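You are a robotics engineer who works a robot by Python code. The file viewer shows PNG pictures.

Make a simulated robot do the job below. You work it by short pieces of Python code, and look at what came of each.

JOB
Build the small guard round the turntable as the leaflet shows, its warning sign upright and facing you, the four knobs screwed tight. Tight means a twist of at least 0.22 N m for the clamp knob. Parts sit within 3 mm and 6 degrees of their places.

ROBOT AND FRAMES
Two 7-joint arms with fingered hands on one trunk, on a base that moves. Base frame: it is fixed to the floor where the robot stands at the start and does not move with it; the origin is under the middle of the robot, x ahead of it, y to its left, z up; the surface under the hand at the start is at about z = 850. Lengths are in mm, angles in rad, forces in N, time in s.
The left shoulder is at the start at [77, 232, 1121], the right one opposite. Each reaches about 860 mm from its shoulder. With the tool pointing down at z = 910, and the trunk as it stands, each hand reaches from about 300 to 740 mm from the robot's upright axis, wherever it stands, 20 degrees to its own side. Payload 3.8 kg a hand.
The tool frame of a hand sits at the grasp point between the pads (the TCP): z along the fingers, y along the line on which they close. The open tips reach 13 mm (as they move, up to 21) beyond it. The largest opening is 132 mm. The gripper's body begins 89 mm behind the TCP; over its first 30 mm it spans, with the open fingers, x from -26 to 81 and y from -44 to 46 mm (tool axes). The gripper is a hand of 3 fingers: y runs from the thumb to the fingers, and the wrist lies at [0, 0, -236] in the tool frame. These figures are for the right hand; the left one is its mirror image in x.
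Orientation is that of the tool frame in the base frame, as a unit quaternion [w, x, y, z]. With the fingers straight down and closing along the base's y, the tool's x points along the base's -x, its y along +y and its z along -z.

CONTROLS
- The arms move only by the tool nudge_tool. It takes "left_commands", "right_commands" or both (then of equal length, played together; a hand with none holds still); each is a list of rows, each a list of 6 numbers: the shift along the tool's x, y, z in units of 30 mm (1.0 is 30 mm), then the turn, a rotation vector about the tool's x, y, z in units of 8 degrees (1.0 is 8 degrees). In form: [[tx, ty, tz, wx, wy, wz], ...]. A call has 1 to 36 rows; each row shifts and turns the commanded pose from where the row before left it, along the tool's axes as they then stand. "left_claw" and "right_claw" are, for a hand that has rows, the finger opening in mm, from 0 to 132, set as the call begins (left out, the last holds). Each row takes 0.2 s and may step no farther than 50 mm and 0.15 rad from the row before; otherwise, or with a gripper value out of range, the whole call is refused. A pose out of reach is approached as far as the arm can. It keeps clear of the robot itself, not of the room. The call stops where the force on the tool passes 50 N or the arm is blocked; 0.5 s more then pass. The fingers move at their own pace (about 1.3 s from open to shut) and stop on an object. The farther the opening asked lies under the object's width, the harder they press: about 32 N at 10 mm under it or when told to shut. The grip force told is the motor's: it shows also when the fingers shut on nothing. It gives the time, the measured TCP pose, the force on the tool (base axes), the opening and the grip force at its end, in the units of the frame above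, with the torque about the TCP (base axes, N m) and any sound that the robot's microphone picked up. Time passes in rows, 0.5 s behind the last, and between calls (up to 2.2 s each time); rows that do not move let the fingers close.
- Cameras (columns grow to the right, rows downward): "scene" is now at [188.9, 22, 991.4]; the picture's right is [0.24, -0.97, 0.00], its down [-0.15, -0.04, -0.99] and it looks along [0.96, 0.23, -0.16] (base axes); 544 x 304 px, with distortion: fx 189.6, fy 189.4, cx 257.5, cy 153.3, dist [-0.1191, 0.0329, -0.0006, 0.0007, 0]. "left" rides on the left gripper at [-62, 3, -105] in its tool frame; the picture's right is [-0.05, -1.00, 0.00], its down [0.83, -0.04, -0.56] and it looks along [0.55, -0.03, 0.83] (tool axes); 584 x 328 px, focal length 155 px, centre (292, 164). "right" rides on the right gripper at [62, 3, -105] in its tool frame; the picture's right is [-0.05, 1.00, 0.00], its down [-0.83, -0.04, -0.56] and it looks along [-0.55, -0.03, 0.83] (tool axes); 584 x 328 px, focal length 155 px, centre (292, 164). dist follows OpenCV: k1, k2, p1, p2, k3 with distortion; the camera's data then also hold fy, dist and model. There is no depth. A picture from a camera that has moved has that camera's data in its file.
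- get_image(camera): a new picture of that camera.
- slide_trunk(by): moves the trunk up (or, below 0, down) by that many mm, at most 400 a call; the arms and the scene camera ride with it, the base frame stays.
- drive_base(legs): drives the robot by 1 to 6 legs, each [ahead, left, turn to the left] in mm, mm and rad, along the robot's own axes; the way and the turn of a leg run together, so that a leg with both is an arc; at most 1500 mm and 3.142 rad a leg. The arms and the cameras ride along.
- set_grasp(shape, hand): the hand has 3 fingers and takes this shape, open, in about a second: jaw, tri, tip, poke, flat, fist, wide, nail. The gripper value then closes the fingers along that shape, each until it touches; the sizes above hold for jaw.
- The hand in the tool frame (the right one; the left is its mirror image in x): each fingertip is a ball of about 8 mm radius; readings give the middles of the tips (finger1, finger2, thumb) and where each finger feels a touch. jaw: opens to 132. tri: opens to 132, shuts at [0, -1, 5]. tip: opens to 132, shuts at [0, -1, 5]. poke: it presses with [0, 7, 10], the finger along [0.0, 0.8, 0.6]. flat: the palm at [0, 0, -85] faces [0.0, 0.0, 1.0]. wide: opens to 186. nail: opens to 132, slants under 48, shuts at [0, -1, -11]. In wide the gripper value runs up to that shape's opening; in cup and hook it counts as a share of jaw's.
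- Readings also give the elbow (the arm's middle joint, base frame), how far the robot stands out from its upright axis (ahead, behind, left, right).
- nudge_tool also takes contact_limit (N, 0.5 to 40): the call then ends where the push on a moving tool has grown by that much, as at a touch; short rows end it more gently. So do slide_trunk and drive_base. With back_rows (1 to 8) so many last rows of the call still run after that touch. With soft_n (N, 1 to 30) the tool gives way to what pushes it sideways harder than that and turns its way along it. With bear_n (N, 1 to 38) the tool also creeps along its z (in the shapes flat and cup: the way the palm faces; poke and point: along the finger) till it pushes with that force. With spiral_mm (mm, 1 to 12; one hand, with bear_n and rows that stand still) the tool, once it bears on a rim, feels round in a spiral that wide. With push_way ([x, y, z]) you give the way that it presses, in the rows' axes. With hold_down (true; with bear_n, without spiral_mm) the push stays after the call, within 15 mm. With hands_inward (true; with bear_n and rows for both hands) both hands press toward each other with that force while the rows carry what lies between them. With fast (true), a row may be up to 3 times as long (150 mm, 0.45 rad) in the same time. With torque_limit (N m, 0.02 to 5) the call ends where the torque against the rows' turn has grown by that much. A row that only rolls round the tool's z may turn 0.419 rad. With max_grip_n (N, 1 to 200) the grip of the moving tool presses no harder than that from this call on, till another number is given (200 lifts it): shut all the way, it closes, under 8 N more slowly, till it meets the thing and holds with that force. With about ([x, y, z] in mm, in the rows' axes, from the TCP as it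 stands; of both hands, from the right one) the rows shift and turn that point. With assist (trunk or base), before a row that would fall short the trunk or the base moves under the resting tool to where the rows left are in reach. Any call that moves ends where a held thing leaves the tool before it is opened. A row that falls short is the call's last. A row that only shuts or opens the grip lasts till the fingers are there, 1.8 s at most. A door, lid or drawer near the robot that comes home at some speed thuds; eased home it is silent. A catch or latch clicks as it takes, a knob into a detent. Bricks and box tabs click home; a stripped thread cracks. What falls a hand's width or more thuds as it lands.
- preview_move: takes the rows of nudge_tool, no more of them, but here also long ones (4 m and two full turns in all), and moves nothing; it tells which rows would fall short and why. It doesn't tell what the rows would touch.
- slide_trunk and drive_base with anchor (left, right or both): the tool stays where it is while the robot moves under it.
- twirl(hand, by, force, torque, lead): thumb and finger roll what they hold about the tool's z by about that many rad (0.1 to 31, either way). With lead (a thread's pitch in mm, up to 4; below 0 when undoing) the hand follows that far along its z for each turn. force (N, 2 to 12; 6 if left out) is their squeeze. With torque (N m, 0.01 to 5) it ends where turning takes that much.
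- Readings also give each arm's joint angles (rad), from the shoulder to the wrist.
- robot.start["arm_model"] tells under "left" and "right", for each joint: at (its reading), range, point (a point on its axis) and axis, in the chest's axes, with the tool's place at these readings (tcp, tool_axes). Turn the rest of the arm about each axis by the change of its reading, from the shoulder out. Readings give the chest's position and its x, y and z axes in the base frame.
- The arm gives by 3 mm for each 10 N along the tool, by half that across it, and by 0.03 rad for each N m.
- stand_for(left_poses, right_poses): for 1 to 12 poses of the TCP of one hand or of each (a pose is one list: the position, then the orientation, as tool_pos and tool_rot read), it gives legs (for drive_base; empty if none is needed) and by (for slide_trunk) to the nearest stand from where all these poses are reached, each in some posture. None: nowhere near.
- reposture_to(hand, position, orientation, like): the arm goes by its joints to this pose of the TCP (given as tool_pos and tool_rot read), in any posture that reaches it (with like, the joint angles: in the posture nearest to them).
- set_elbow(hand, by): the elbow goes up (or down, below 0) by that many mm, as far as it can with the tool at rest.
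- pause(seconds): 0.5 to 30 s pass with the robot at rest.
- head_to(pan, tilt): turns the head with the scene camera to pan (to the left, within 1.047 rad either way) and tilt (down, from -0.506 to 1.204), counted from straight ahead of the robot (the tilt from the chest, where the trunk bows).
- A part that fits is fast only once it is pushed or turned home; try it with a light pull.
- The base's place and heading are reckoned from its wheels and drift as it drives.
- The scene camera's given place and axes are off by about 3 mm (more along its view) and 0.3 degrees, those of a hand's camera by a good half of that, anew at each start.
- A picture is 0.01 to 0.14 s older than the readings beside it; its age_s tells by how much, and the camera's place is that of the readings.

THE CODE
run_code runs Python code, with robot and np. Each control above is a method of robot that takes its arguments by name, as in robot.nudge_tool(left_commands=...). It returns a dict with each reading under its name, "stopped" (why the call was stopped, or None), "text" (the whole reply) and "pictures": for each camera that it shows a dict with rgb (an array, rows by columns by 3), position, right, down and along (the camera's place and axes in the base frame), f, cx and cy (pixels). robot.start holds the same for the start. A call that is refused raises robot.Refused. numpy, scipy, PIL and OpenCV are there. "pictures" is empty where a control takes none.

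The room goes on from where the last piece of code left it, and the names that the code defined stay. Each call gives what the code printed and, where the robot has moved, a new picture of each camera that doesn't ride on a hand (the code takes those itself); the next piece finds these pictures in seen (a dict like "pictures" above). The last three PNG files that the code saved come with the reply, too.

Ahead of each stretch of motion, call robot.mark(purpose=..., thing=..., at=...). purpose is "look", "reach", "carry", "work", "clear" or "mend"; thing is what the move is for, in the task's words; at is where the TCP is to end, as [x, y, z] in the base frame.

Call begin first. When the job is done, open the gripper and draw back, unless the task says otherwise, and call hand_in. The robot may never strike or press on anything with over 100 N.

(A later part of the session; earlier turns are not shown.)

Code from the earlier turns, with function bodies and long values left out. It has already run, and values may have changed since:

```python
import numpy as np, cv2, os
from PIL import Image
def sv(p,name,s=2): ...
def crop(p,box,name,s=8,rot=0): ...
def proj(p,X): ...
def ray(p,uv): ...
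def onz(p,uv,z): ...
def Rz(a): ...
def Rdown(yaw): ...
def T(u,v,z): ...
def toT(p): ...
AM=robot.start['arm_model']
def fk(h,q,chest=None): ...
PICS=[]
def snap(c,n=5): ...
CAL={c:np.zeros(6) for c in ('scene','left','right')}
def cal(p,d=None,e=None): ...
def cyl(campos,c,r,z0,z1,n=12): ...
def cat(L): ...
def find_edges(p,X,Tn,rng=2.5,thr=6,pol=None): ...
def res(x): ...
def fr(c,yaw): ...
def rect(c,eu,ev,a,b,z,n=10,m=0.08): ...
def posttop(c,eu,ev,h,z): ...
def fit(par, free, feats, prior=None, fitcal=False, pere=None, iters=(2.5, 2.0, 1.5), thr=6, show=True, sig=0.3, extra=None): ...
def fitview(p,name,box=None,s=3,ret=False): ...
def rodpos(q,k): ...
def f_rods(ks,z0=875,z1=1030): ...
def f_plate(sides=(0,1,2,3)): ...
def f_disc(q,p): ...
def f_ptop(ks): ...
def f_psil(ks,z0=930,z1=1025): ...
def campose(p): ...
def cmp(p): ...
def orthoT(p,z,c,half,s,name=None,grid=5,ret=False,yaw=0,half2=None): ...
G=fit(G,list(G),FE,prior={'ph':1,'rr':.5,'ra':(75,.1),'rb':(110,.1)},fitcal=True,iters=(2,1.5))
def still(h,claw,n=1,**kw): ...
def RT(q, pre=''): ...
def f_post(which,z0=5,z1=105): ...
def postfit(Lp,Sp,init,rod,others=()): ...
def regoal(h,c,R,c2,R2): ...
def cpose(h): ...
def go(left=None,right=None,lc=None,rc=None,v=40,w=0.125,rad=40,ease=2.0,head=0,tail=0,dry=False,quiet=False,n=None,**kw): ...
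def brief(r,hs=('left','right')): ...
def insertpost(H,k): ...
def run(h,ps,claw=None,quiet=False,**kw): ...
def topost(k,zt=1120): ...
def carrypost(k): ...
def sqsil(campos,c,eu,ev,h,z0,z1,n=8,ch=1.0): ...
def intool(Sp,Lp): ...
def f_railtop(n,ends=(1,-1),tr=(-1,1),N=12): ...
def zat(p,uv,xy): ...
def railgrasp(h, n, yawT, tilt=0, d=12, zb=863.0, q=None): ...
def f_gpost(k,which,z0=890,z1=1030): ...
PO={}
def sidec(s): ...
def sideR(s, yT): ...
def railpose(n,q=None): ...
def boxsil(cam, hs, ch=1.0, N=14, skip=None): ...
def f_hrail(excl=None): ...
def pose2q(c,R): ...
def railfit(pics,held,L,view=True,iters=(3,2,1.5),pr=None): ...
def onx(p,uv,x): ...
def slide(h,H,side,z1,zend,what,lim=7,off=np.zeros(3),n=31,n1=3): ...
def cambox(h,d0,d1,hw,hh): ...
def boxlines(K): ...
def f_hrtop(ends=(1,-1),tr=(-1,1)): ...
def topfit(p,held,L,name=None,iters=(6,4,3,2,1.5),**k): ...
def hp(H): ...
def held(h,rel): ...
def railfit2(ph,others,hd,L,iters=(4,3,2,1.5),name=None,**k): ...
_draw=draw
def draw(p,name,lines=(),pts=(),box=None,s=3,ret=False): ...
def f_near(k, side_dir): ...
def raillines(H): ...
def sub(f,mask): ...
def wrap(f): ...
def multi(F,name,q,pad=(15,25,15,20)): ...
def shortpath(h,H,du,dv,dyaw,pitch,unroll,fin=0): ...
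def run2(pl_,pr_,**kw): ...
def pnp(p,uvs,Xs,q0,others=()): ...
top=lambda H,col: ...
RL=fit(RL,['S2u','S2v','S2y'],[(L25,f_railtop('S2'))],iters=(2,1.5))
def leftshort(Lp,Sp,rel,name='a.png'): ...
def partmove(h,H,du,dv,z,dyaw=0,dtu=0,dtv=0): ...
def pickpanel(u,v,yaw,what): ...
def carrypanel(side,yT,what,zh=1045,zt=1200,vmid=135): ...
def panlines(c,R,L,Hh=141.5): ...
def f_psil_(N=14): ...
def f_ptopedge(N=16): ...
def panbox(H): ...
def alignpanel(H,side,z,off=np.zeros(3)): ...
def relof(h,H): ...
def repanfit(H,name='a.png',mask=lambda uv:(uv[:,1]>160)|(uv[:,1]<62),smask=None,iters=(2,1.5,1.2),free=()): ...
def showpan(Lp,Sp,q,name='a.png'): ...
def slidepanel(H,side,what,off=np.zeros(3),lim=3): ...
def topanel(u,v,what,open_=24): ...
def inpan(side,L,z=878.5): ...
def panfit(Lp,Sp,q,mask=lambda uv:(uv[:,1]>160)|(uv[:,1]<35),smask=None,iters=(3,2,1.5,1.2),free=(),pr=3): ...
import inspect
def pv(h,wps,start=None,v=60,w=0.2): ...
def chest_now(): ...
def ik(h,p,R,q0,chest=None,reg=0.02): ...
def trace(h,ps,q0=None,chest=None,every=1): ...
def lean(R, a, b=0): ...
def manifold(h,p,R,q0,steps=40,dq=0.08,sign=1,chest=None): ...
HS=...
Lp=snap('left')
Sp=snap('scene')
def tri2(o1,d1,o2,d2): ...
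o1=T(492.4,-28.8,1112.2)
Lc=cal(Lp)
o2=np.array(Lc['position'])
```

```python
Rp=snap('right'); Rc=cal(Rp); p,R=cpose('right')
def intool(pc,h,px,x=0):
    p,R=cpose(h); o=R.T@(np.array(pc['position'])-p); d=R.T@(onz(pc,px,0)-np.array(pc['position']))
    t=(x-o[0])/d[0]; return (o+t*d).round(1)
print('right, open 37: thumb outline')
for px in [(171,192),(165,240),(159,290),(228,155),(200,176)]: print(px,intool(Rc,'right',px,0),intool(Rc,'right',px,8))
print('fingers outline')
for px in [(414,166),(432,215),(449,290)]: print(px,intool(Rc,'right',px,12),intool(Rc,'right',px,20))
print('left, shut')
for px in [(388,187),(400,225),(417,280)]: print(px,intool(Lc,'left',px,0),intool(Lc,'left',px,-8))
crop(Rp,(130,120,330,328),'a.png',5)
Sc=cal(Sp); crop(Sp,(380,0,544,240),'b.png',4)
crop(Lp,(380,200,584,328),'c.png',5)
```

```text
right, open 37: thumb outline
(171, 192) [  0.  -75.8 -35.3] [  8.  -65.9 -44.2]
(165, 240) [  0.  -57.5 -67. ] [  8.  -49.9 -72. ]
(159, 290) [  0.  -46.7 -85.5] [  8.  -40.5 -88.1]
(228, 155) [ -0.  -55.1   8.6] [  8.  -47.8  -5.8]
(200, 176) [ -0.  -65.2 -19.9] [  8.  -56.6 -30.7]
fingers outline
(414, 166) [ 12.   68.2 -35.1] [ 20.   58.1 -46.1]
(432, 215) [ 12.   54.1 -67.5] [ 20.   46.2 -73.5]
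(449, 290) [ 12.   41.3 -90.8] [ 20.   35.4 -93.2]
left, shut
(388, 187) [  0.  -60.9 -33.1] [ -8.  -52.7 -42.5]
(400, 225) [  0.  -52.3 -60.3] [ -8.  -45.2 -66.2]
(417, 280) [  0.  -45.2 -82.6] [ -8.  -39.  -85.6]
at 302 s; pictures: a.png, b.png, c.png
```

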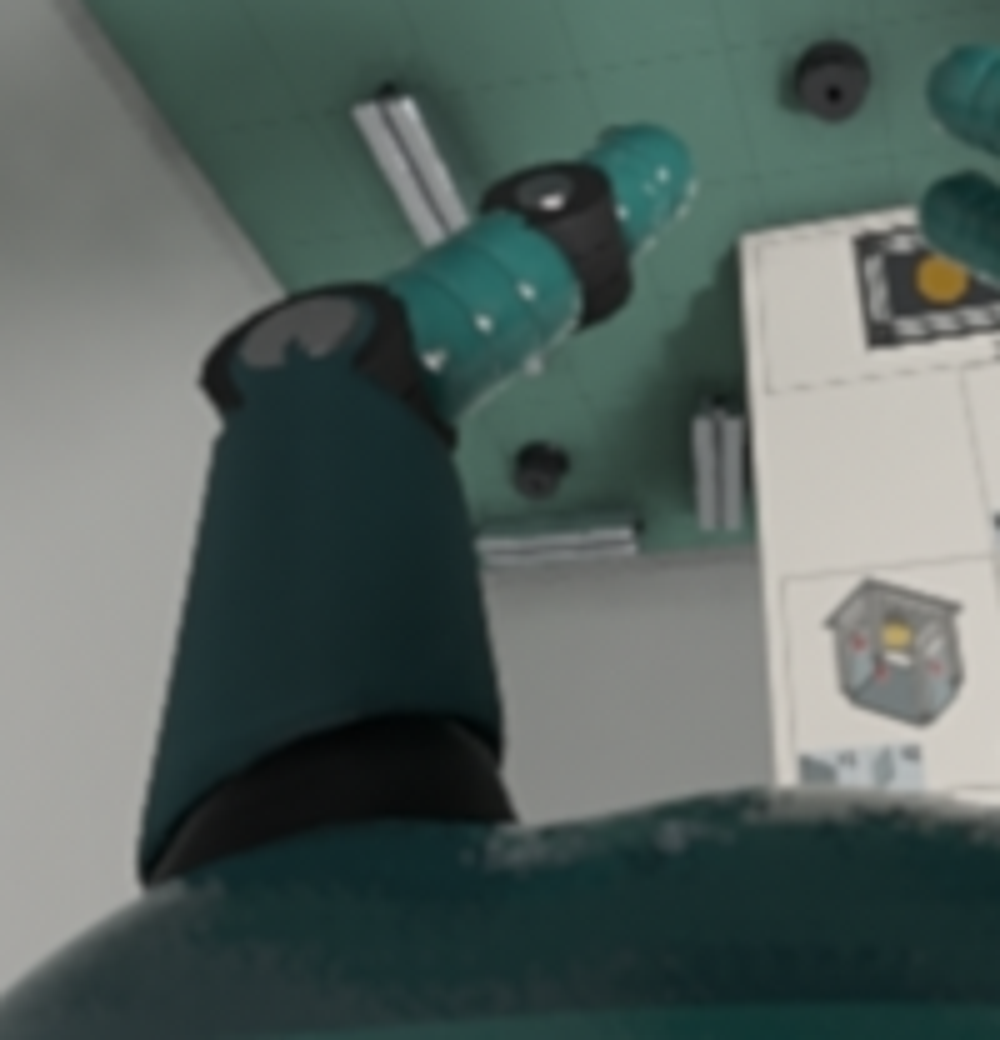

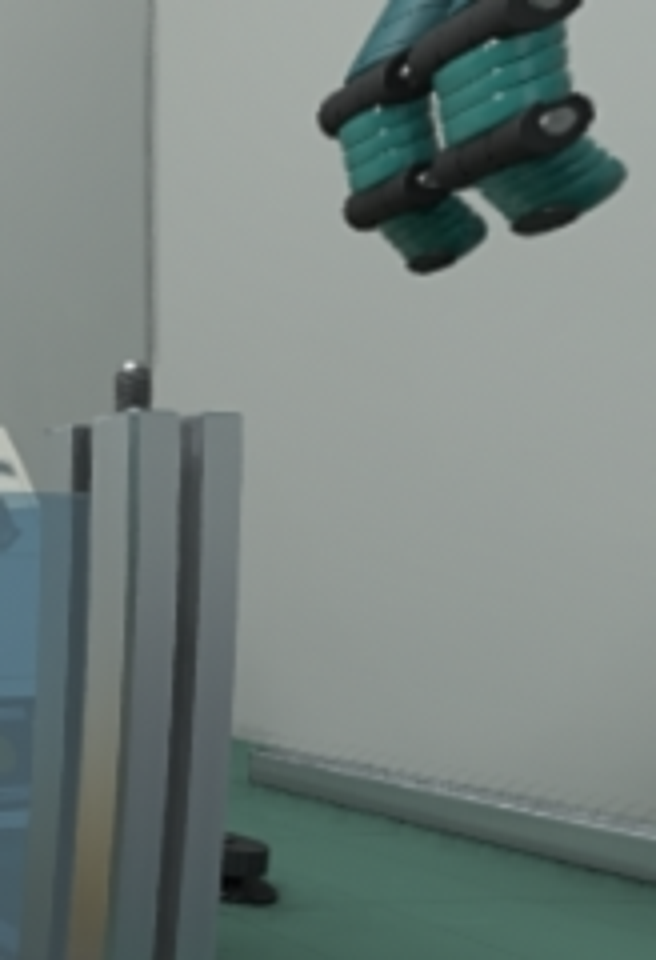

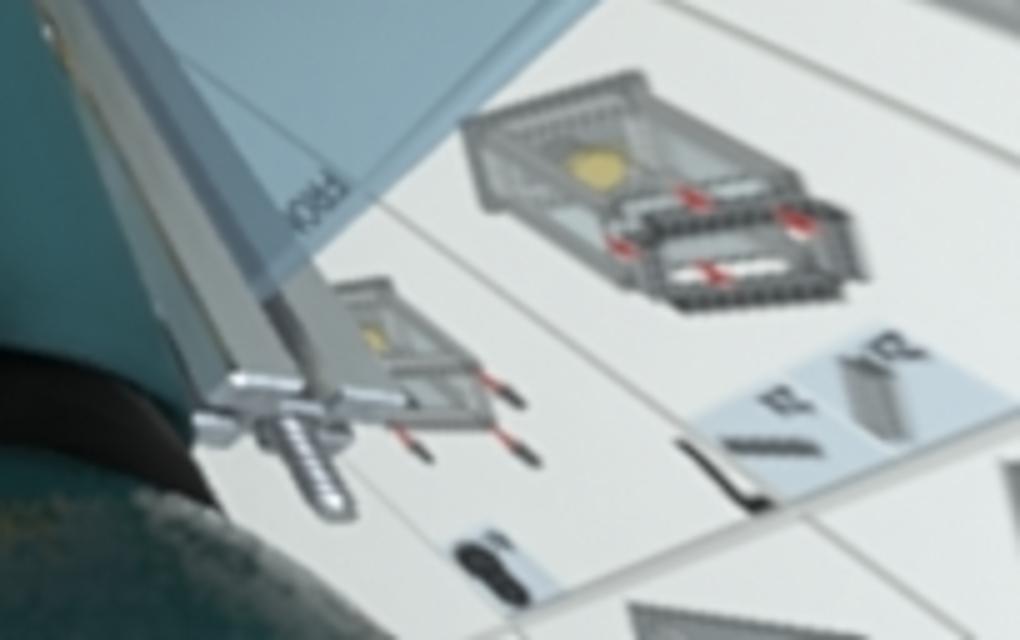

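```python
def chest_at(ub,vb,th):  # th: heading relative to u (deg)
    Rb=Rz(21.2+th); cp=np.array([33.2,0,1096.]); cR=np.array([[0.9149,0,-0.4037],[0,1,0],[0.4037,0,0.9149]]).T
    return (T(ub,vb,0)+Rb@cp, Rb@cR)
qL=np.array([2.4,1.0,-1.6,1.2,-1.0,1.4,1.45]); qR=np.array([2.38,1.1,-1.4,1.2,2.0,-1.8,-1.])
def chk(h,P,R,st,q0=None,show=True):
    ch=chest_at(*st); q0=(qL if h=='left' else qR) if q0 is None else q0
    best=None
    for j7 in (-2,0,2):
        q1=q0.copy(); q1[6]=j7; q,e,m=ik(h,P,R,q1,ch)
        if best is None or e<best[1]-0.5: best=(q,e,m)
    q,e,m=best; pts=fk(h,q,ch)[2]
    if show: print('   %s %s err %.0f q=%s min j%d %.2f elbow %s'%(h,toT(P).round(0),e,q.round(2),m.argmin()+1,m.min(),toT(pts[3]).round(0)))
    return q,e,pts
RL4=lean(Rdown(-68.5+3),-10,5)
for st in [(40,-20,-35),(60,-40,-30),(70,-40,-21.2),(80,-80,-25),(50,-60,-40),(80,-120,-21.2)]:
    print(st,'shoulder',toT(chest_at(*st)[0]+chest_at(*st)[1]@np.array(AM['left']['point'][1])).round(0))
    chk('left',T(815.5,-94.5,868),RL4,st)
    chk('left',T(488.7,-93,1040),RL4,st)
    chk('right',T(539.6,-627.5,867),Rdown(22),st)
Sc=cal(Sp)
for y in (10,50,80):
    d=toT(onz(Sc,(417.8,y),2000)-np.array(Sc['position'])); o=toT(Sc['position']); print([(v,round(o[0]+d[0]/d[1]*(v-o[1]),1)) for v in (-761,-770,-780)])
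```

```text
(40, -20, -35) shoulder [ 235.  126. 1116.]
   left [816. -95. 868.] err 0 q=[ 2.01  1.13 -1.83  1.01 -1.23  1.15 -2.21] min j3 0.74 elbow [ 559.  124. 1160.]
   left [ 489.  -93. 1040.] err 0 q=[ 2.56  1.45 -1.66  2.22 -1.2   1.49 -1.22] min j4 0.30 elbow [ 504.  221. 1271.]
   right [ 540. -628.  867.] err 36 q=[ 1.97  0.48 -1.55  0.19  1.81 -1.4  -2.06] min j4 0.16 elbow [ 242. -434. 1103.]
(60, -40, -30) shoulder [ 242.  123. 1116.]
   left [816. -95. 868.] err 0 q=[ 2.04  1.08 -1.82  1.07 -1.25  1.14 -2.18] min j3 0.74 elbow [ 565.  129. 1163.]
   left [ 489.  -93. 1040.] err 0 q=[ 2.58  1.39 -1.65  2.24 -1.18  1.45 -1.22] min j4 0.27 elbow [ 503.  221. 1281.]
   right [ 540. -628.  867.] err 5 q=[ 1.95  0.56 -1.56  0.19  1.84 -1.52 -2.07] min j4 0.16 elbow [ 283. -460. 1104.]
(70, -40, -21.2) shoulder [ 225.  149. 1116.]
   left [816. -95. 868.] err 0 q=[ 2.05  0.8  -1.78  0.85 -1.22  1.18 -2.27] min j7 0.73 elbow [ 548.  115. 1148.]
   left [ 489.  -93. 1040.] err 0 q=[ 2.6   1.18 -1.66  2.14 -1.16  1.37 -1.28] min j1 0.37 elbow [ 481.  223. 1300.]
   right [ 540. -628.  867.] err 0 q=[ 1.91  1.07 -1.6   0.86  1.85 -1.44 -1.77] min j6 0.57 elbow [ 254. -545. 1135.]
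(80, -80, -25) shoulder [ 247.   98. 1116.]
   left [816. -95. 868.] err 0 q=[ 2.06  1.07 -1.82  1.16 -1.27  1.12 -2.17] min j3 0.75 elbow [ 567.  130. 1168.]
   left [ 489.  -93. 1040.] err 0 q=[ 2.6   1.4  -1.62  2.31 -1.15  1.44 -1.24] min j4 0.21 elbow [ 495.  222. 1283.]
   right [ 540. -628.  867.] err 0 q=[ 1.95  1.01 -1.6   1.    1.84 -1.42 -1.64] min j6 0.59 elbow [ 246. -584. 1141.]
(50, -60, -40) shoulder [ 257.   69. 1116.]
   left [816. -95. 868.] err 0 q=[ 2.03  1.42 -1.88  1.28 -1.28  1.1  -2.16] min j3 0.68 elbow [ 571.  131. 1177.]
   left [ 489.  -93. 1040.] err 0 q=[ 2.54  1.71 -1.57  2.39 -1.17  1.59 -1.19] min j4 0.12 elbow [ 518.  216. 1240.]
   right [ 540. -628.  867.] err 31 q=[ 2.01  0.34 -1.55  0.19  1.81 -1.42 -2.01] min j4 0.16 elbow [ 240. -453. 1104.]
(80, -120, -21.2) shoulder [ 235.   69. 1116.]
   left [816. -95. 868.] err 0 q=[ 2.05  1.05 -1.81  1.14 -1.26  1.13 -2.24] min j7 0.76 elbow [ 554.  116. 1166.]
   left [ 489.  -93. 1040.] err 0 q=[ 2.58  1.46 -1.6   2.33 -1.15  1.45 -1.33] min j4 0.18 elbow [ 469.  226. 1275.]
   right [ 540. -628.  867.] err 0 q=[ 1.96  1.15 -1.62  1.25  1.82 -1.38 -1.46] min j6 0.63 elbow [ 245. -635. 1153.]
[(-761, np.float64(869.8)), (-770, np.float64(878.4)), (-780, np.float64(888.1))]
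[(-761, np.float64(869.1)), (-770, np.float64(877.7)), (-780, np.float64(887.3))]
[(-761, np.float64(869.9)), (-770, np.float64(878.6)), (-780, np.float64(888.2))]
at 302 s; pictures: none, as the robot has not moved
```

```python
print(G); print(PO); print(RL); print(CAL)
crop(Rp,(480,230,560,310),'a.png',10); crop(Sp,(230,90,270,130),'b.png',16)
```

```text
{'u': np.float64(413.7219128687961), 'v': np.float64(-93.25013224426856), 'yaw': np.float64(0.32519720933324425), 'ra': np.float64(75.02676913690908), 'rb': np.float64(110.00168657451356), 'rr': np.float64(3.8431618380947845), 'a': np.float64(103.40437154733182), 'b': np.float64(138.54262332484956), 'z': np.float64(862.416961128823), 'dz': np.float64(909.7588794538684), 'dr': np.float64(41.55159436674258), 'dt': np.float64(8.88904647023364), 'ph': np.float64(14.752541993381662), 'pz': np.float64(1032.585710972807), 'pu1': np.float64(632.1983087186996), 'pv1': np.float64(268.05197990547657), 'py1': np.float64(0.5880179508928447), 'pu2': np.float64(632.2972634841243), 'pv2': np.float64(207.99698439243843), 'py2': np.float64(0.8968186461387341), 'pu3': np.float64(632.5924253946891), 'pv3': np.float64(148.05707750866262), 'py3': np.float64(0.3283145106807656), 'pu4': np.float64(633.2008824250815), 'pv4': np.float64(88.26795542113022), 'py4': np.float64(1.278520800863705)}
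{'FLu': np.float64(338.07201215231095), 'FLv': np.float64(16.32395072221815), 'FLy': 0.33, 'FLz': 1037, 'FRu': np.float64(339.32069223791206), 'FRv': np.float64(-203.6758788117928), 'FRy': 0.33, 'FRz': 1037, 'BLu': np.float64(488.12313349968), 'BLv': np.float64(17.17561432325569), 'BLy': 0.33, 'BLz': 1037, 'BRu': np.float64(489.37181358528125), 'BRv': np.float64(-202.82421521075528), 'BRy': 0.33, 'BRz': 1037}
{'LL': np.float64(188.55295742813226), 'LS': np.float64(119.41011528781759), 'rw': np.float64(14.528375737075686), 'rz': np.float64(872.9364611565012), 'L1u': np.float64(446.5450824169817), 'L1v': np.float64(-517.6012625945416), 'L1y': np.float64(3.566251593168878), 'L2u': np.float64(539.5665831814116), 'L2v': np.float64(-627.460767370437), 'L2y': np.float64(1.0972165179121791), 'L3u': np.float64(391.4194204006357), 'L3v': np.float64(-688.1110603154806), 'L3y': np.float64(-0.21304107959955587), 'L4u': np.float64(815.5245269954428), 'L4v': np.float64(-94.47119229300526), 'L4y': np.float64(95.3241557347608), 'S1u': np.float64(351.35882136758073), 'S1v': np.float64(-368.49839424638947), 'S1y': np.float64(90.51539033713478), 'S2u': np.float64(543.6809292734264), 'S2v': np.float64(231.09788916895405), 'S2y': np.float64(0.007785780834609608), 'S3u': np.float64(751.4768967365386), 'S3v': np.float64(-524.6600809334242), 'S3y': np.float64(-11.865347214225745), 'S4u': np.float64(808.556841477178), 'S4v': np.float64(-663.5441270745185), 'S4y': np.float64(90.58626474064192)}
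{'scene': array([ 0.01744764,  1.82690835, -4.27192609, -1.90024802,  0.60755228,
       -1.72990652]), 'left': array([ 0.69700431,  0.07513047, -0.60511111, -3.67601104, -2.48951532,
       -0.32068355]), 'right': array([-0.28249381, -1.18894999, -2.45159262, -3.92527123, -1.8956682 ,
        0.61613302])}
at 302 s; pictures: a.png, b.png
```

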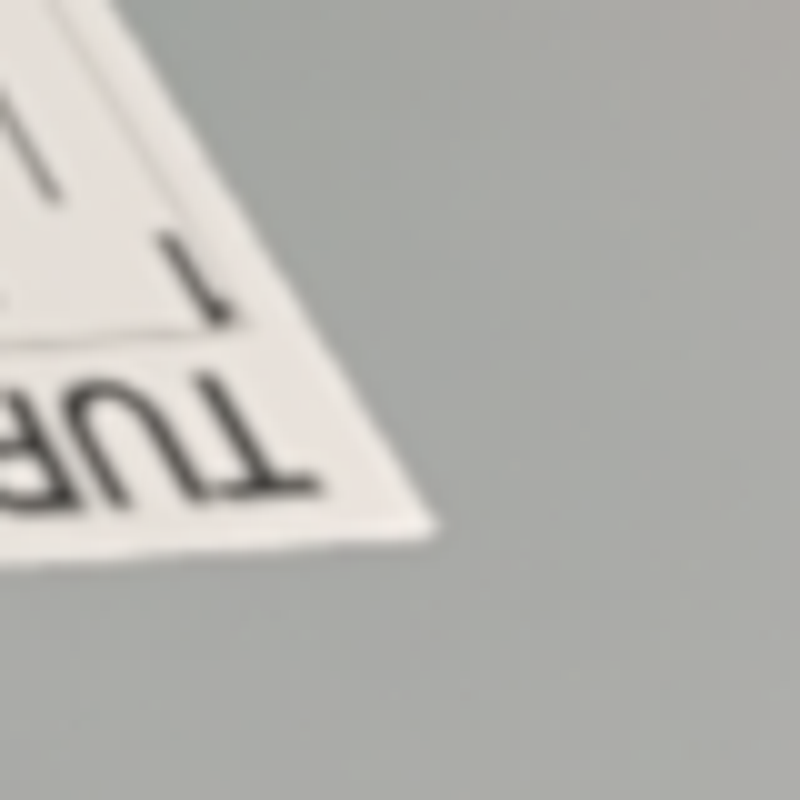

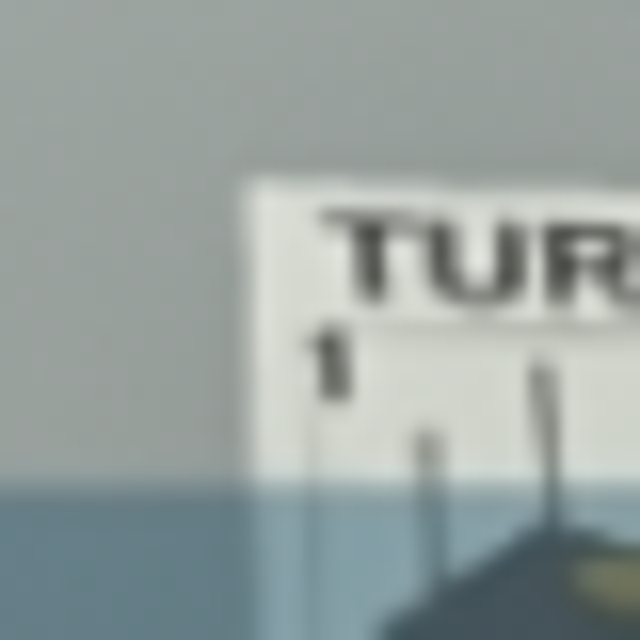

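```python
def trip(obs):
    A=np.zeros((3,3)); b=np.zeros(3)
    for p,px in obs:
        pc=cal(p); o=np.array(pc['position']); d=np.array(ray(pc,px)).reshape(-1); d=d/np.linalg.norm(d); M=np.eye(3)-np.outer(d,d); A+=M; b+=M@o
    X=np.linalg.solve(A,b); return toT(X).round(1),[np.round(proj(cal(p),X[None])[0]-px,1) for p,px in obs]
print('leaflet top-left',trip([(Rp,(524.2,283.8)),(Sp,(245.2,101.0))]))
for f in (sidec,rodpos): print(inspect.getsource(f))
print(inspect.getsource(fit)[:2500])
cand=[]
for i,p in enumerate(PICS):
    if p['cam']=='left':
        uv=proj(cal(p),np.array([T(815,0,872),T(815,-100,872)])); 
        if (uv[:,0]>0).all() and (uv[:,0]<584).all() and (uv[:,1]>0).all() and (uv[:,1]<290).all(): cand.append(i); print(i,toT(p['position']).round(0),uv.round(0).tolist())
```

```text
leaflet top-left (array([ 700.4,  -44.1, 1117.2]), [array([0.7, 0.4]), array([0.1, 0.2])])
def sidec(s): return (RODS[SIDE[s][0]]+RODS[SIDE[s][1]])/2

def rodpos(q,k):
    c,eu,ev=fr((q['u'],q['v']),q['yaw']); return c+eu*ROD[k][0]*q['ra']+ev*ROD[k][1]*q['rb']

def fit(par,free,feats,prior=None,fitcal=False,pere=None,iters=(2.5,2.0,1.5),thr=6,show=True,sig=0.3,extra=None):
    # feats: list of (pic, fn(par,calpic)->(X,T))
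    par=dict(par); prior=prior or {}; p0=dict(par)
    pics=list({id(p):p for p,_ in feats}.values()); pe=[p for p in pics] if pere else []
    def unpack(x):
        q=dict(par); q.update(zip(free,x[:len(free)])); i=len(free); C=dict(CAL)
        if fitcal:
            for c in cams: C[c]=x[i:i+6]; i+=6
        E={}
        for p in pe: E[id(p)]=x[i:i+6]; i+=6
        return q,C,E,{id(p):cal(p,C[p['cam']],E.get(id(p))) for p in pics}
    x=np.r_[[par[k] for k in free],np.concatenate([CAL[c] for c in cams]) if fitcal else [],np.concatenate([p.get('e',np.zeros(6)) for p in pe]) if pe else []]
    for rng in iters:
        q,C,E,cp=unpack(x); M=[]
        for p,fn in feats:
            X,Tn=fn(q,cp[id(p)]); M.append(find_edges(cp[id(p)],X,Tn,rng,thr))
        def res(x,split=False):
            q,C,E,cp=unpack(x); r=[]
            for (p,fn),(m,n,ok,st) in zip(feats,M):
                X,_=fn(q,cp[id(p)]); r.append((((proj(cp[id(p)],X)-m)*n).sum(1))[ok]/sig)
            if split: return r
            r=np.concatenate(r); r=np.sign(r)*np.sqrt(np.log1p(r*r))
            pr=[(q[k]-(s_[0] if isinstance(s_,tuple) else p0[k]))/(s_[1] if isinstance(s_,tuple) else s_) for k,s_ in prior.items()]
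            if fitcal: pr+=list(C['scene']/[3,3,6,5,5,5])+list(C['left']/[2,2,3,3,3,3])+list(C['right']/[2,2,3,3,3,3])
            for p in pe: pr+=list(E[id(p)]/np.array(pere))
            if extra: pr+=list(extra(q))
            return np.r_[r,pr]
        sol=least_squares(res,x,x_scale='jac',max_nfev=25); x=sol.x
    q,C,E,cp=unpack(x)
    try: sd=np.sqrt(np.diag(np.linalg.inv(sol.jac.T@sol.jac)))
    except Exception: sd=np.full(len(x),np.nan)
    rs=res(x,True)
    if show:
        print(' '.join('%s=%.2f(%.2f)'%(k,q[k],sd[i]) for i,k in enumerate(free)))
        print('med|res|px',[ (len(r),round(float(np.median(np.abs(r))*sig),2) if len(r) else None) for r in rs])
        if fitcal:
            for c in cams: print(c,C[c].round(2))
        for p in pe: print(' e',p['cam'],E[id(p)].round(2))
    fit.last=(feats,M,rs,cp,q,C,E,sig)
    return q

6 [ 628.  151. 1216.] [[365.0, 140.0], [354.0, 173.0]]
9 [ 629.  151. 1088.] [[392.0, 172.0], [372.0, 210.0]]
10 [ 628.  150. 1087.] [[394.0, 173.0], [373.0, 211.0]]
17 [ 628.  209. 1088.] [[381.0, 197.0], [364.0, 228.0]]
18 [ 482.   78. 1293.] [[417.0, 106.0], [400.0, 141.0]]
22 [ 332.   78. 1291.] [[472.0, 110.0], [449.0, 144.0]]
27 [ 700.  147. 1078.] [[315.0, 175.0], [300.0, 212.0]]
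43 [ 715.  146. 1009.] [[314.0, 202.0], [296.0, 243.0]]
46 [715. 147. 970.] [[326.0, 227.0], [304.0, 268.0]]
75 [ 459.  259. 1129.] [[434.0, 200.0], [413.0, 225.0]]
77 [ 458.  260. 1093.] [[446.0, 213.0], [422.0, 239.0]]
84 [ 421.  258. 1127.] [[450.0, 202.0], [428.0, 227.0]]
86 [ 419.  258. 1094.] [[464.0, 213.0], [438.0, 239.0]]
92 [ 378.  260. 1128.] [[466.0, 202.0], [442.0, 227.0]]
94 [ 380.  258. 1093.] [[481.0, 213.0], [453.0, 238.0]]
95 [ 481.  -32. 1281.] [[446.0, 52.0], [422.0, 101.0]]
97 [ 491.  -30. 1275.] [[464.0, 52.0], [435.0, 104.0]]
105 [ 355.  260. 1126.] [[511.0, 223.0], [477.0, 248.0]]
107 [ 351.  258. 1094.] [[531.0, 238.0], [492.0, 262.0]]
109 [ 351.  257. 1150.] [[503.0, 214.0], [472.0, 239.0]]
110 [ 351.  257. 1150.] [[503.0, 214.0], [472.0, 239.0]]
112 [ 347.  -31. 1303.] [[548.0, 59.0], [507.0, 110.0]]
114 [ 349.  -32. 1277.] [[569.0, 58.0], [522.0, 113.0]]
at 302 s; pictures: none, as the robot has not moved
```

```python
def tile(ims,name,cols=2):
    H=max(i.shape[0] for i in ims); W=max(i.shape[1] for i in ims)
    ims=[np.pad(i,((0,H-i.shape[0]),(0,W-i.shape[1]),(0,0))) for i in ims]
    while len(ims)%cols: ims.append(np.zeros_like(ims[0]))
    Image.fromarray(np.vstack([np.hstack(ims[i:i+cols]) for i in range(0,len(ims),cols)])).save(name)
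def L4lines(q,n='L4'):
    c,R=railpose(n,q); return raillines(c,R,q['LL'] if n[0]=='L' else q['LS'])
tile([draw(cal(PICS[i]),None,[],s=1.4,ret=True) for i in (6,9,18,27,43,46)],'a.png')
tile([draw(cal(PICS[i]),None,[],s=1.4,ret=True) for i in (75,77,95,97,112,114)],'b.png')
```

```text
at 302 s; pictures: a.png, b.png
```

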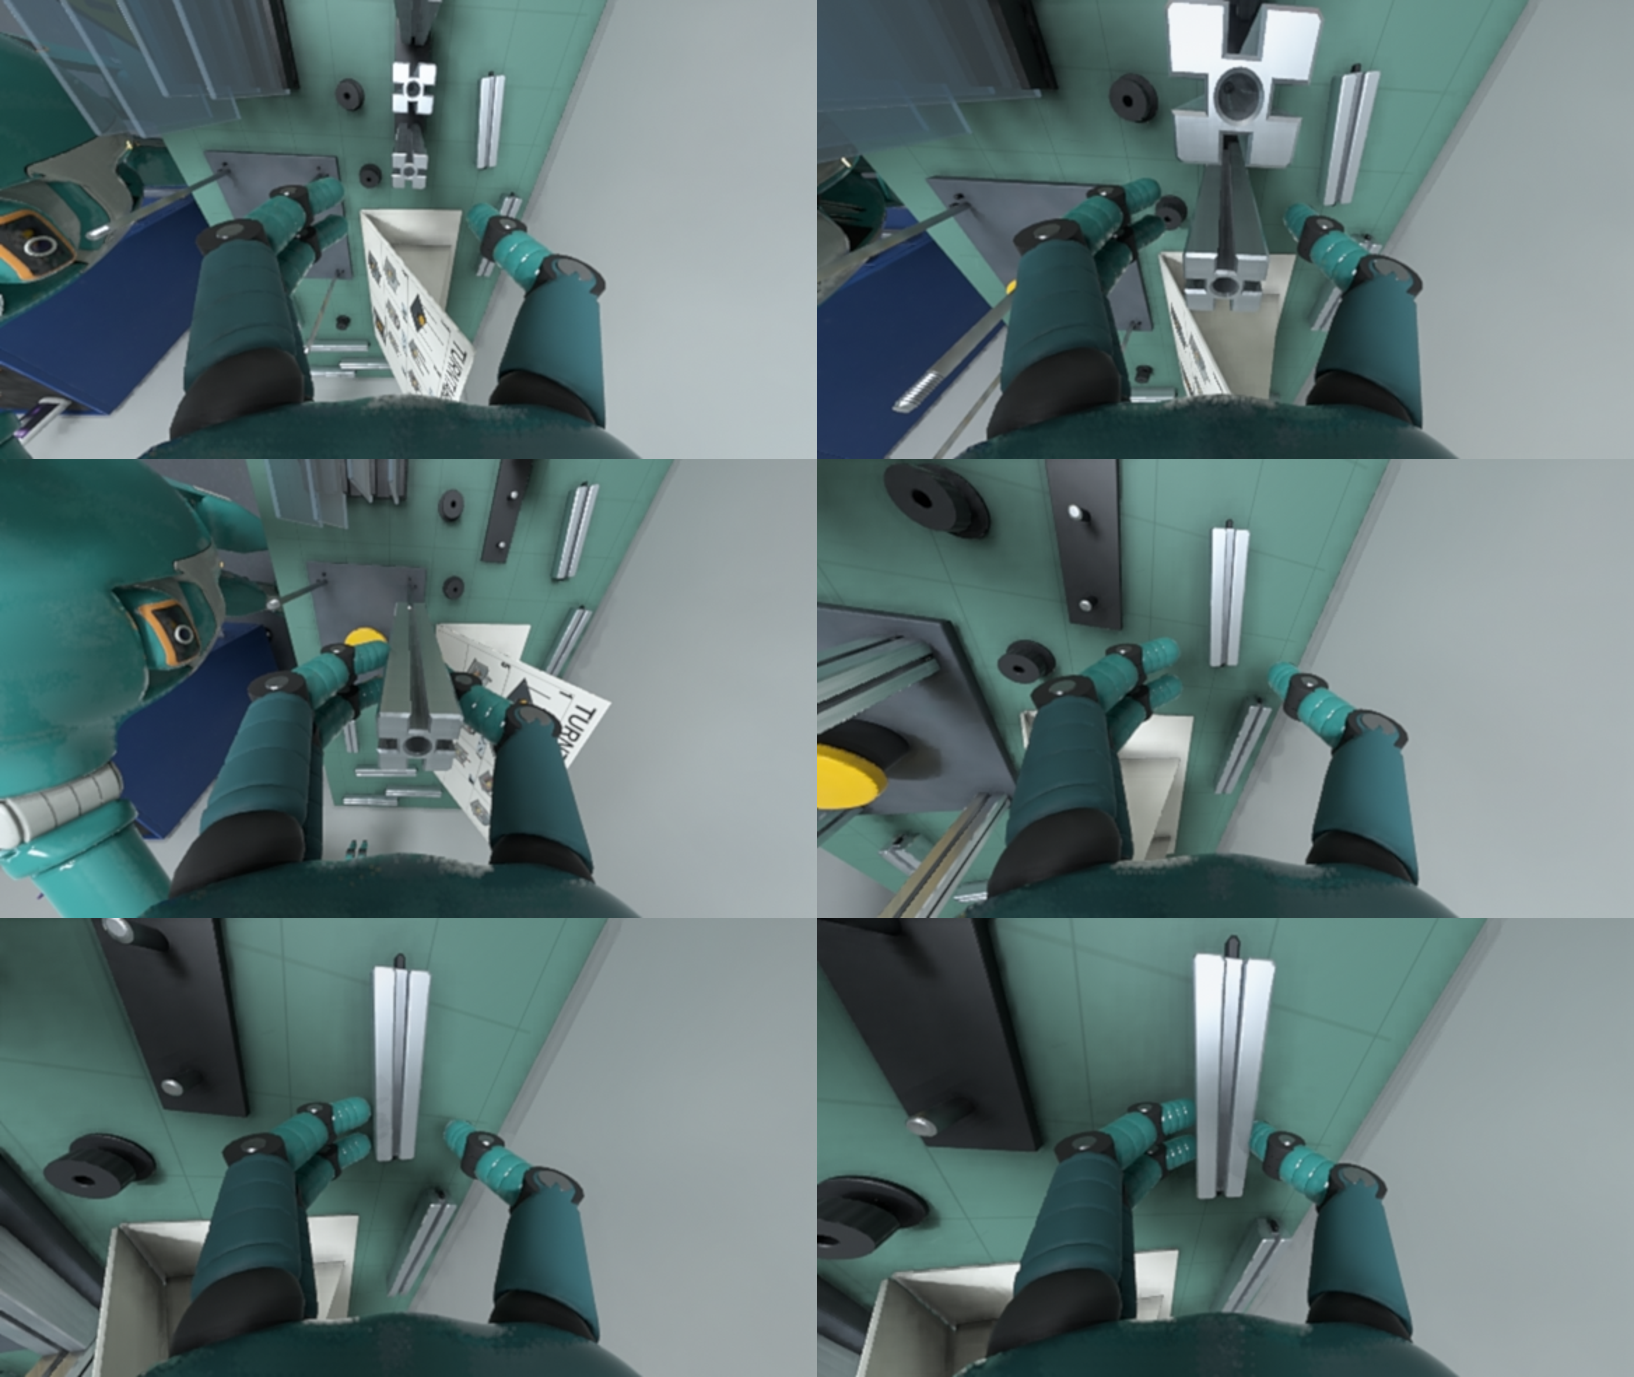

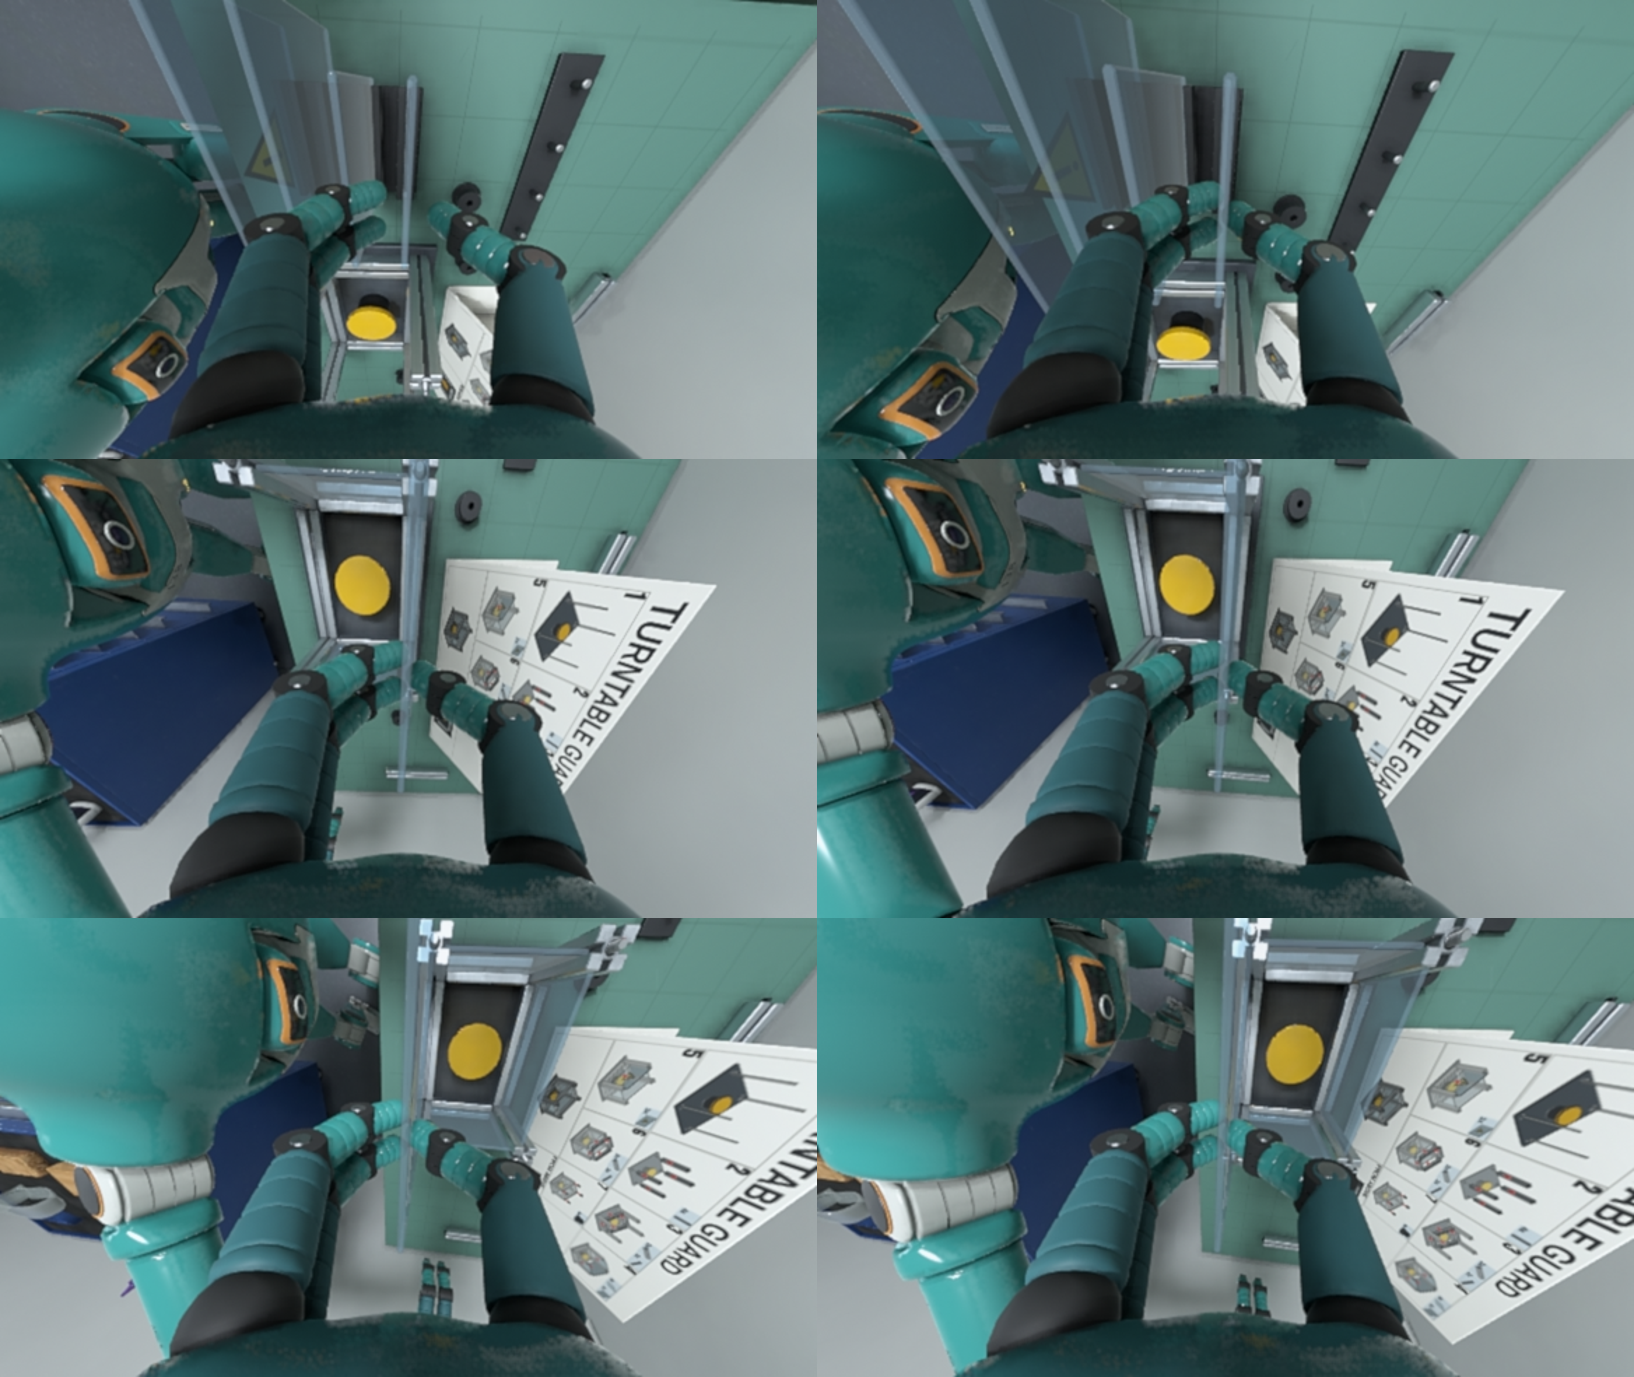

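```python
ims=[orthoT(PICS[i],872.9,(815,-95),70,3,None,grid=10,ret=True,half2=130) for i in (27,43,46,18)]
tile(ims,'a.png')
ims=[orthoT(PICS[i],850.5,(800,-60),110,2.5,None,grid=20,ret=True,half2=150) for i in (27,43,46,95)]
tile(ims,'b.png')
for i,p in enumerate(PICS):
    if p['cam']=='right':
        X=np.array([T(878,-770,z) for z in (860,950,1050)]); pc=cal(p)
        if ((X-pc['position'])@pc['along']>0).all():
            uv=proj(pc,X)
            if (uv[:2,0]>0).all() and (uv[:2,0]<584).all() and (uv[:2,1]>0).all() and (uv[:2,1]<300).all(): print(i,toT(p['position']).round(0),uv.round(0).tolist())
```

```text
4 [ 223. -222. 1297.] [[248.0, 248.0], [244.0, 267.0], [238.0, 293.0]]
7 [ 351. -490. 1205.] [[218.0, 231.0], [207.0, 256.0], [190.0, 295.0]]
30 [ 493.  -42. 1162.] [[393.0, 266.0], [406.0, 293.0], [426.0, 333.0]]
47 [ 371. -177. 1166.] [[173.0, 214.0], [153.0, 234.0], [124.0, 262.0]]
50 [ 369. -178.  997.] [[132.0, 258.0], [99.0, 291.0], [45.0, 344.0]]
53 [ 368. -179.  983.] [[128.0, 263.0], [93.0, 297.0], [36.0, 353.0]]
56 [ 369. -177.  984.] [[128.0, 262.0], [94.0, 296.0], [37.0, 352.0]]
102 [ 321. -390. 1224.] [[223.0, 238.0], [214.0, 262.0], [201.0, 296.0]]
120 [ 321. -390. 1225.] [[223.0, 238.0], [214.0, 262.0], [201.0, 296.0]]
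at 302 s; pictures: a.png, b.png
```

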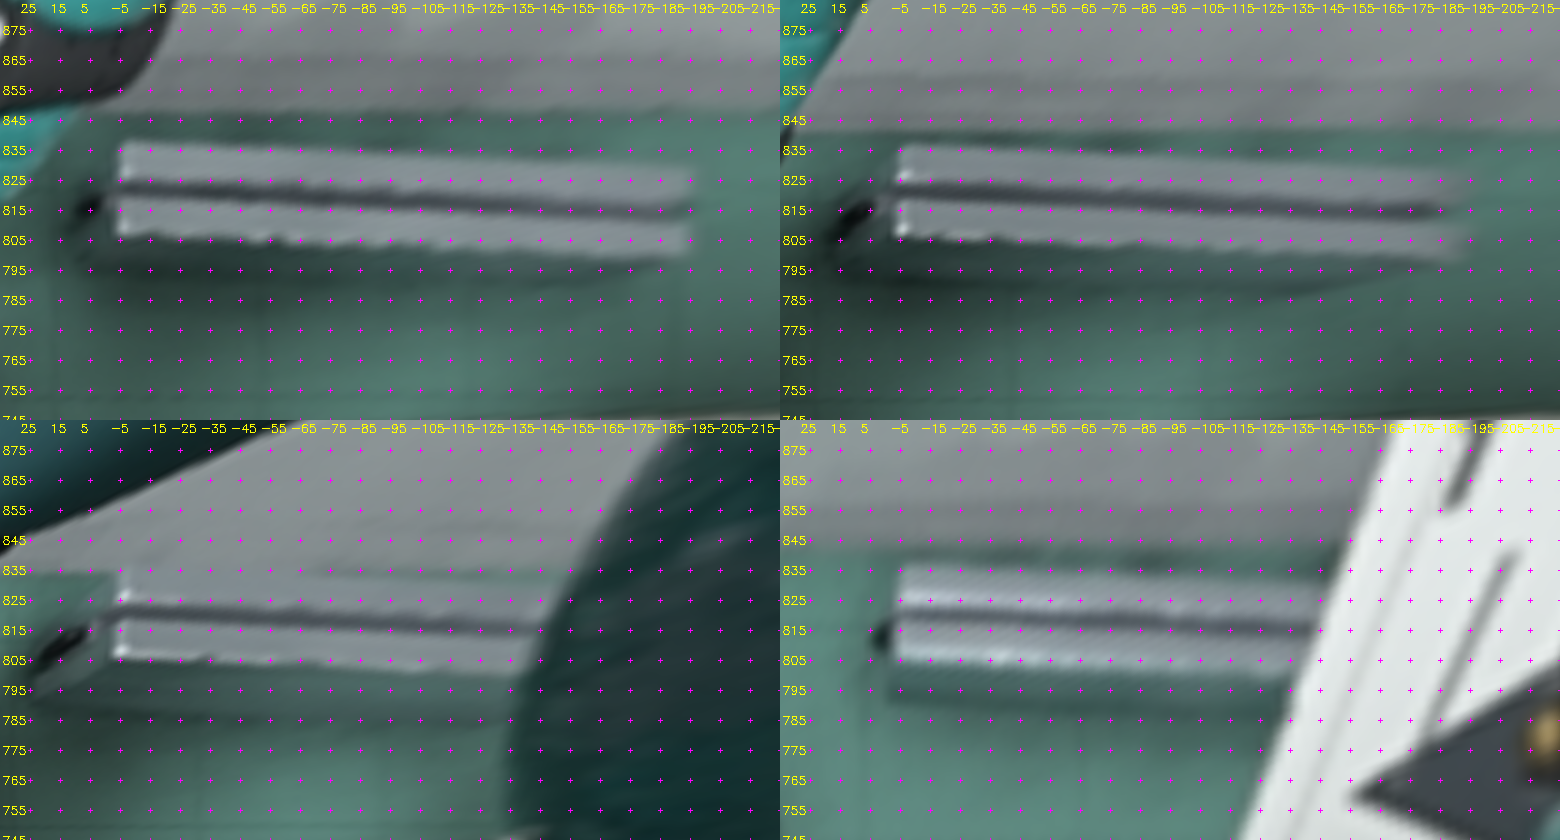

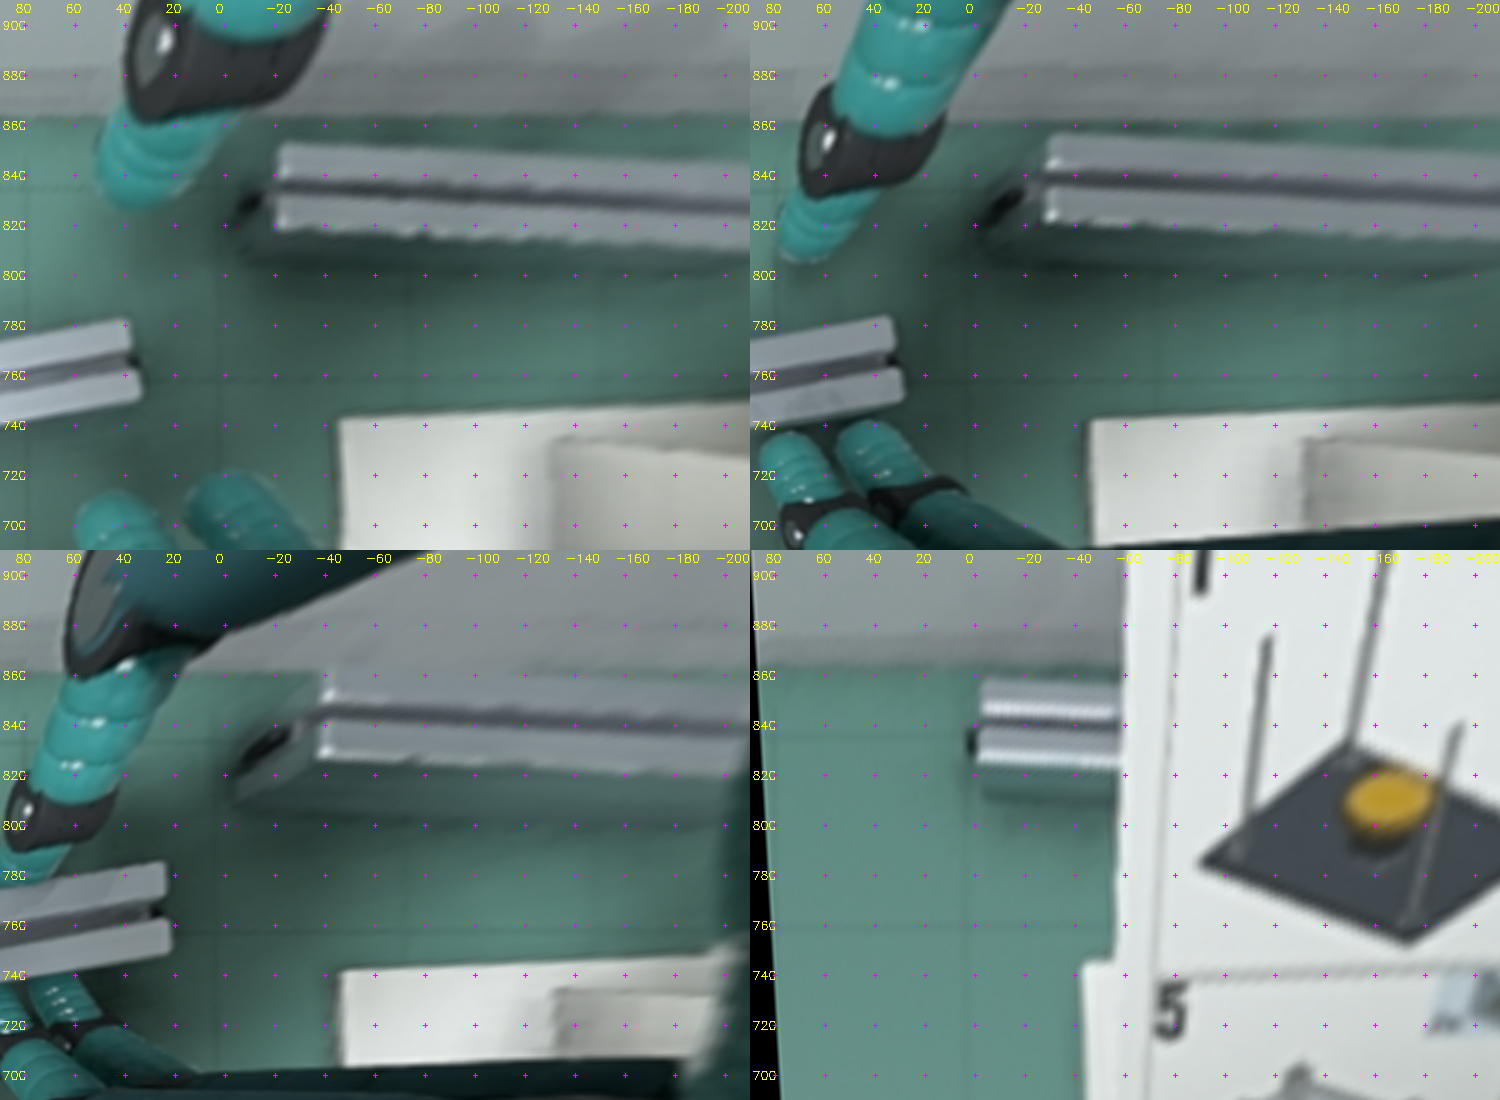

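```python
def enh(p,box,s=6,lo=2,hi=98):
    a=p['rgb'][box[1]:box[3],box[0]:box[2]].astype(float).mean(2); l,h=np.percentile(a[a>90] if (a>90).sum()>50 else a,[lo,hi]); a=np.clip((a-l)/(h-l),0,1)*255
    return np.array(Image.fromarray(a.astype(np.uint8)).convert('RGB').resize((a.shape[1]*s,a.shape[0]*s),Image.BICUBIC))
ims=[]
for i in (4,7,47,50,53,30):
    p=PICS[i]; uv=proj(cal(p),np.array([T(878,-770,z) for z in (850,1050)])); c=uv[0]*.6+uv[1]*.4
    bx=[int(max(0,c[0]-50)),int(min(c[1]-50,228))]; bx+= [bx[0]+100,bx[1]+100]
    im=enh(p,bx,5)
    for uu,vv,col in ((869.5,-761,(255,0,0)),(888,-780,(0,255,0))):
        for z in (850,900,950,1000):
            w=proj(cal(p),T(uu,vv,z)[None])[0]; cv2.circle(im,(int((w[0]-bx[0])*5),int((w[1]-bx[1])*5)),2,col,-1)
    ims.append(im)
tile(ims,'a.png',3)
```

```text
at 302 s; pictures: a.png
```

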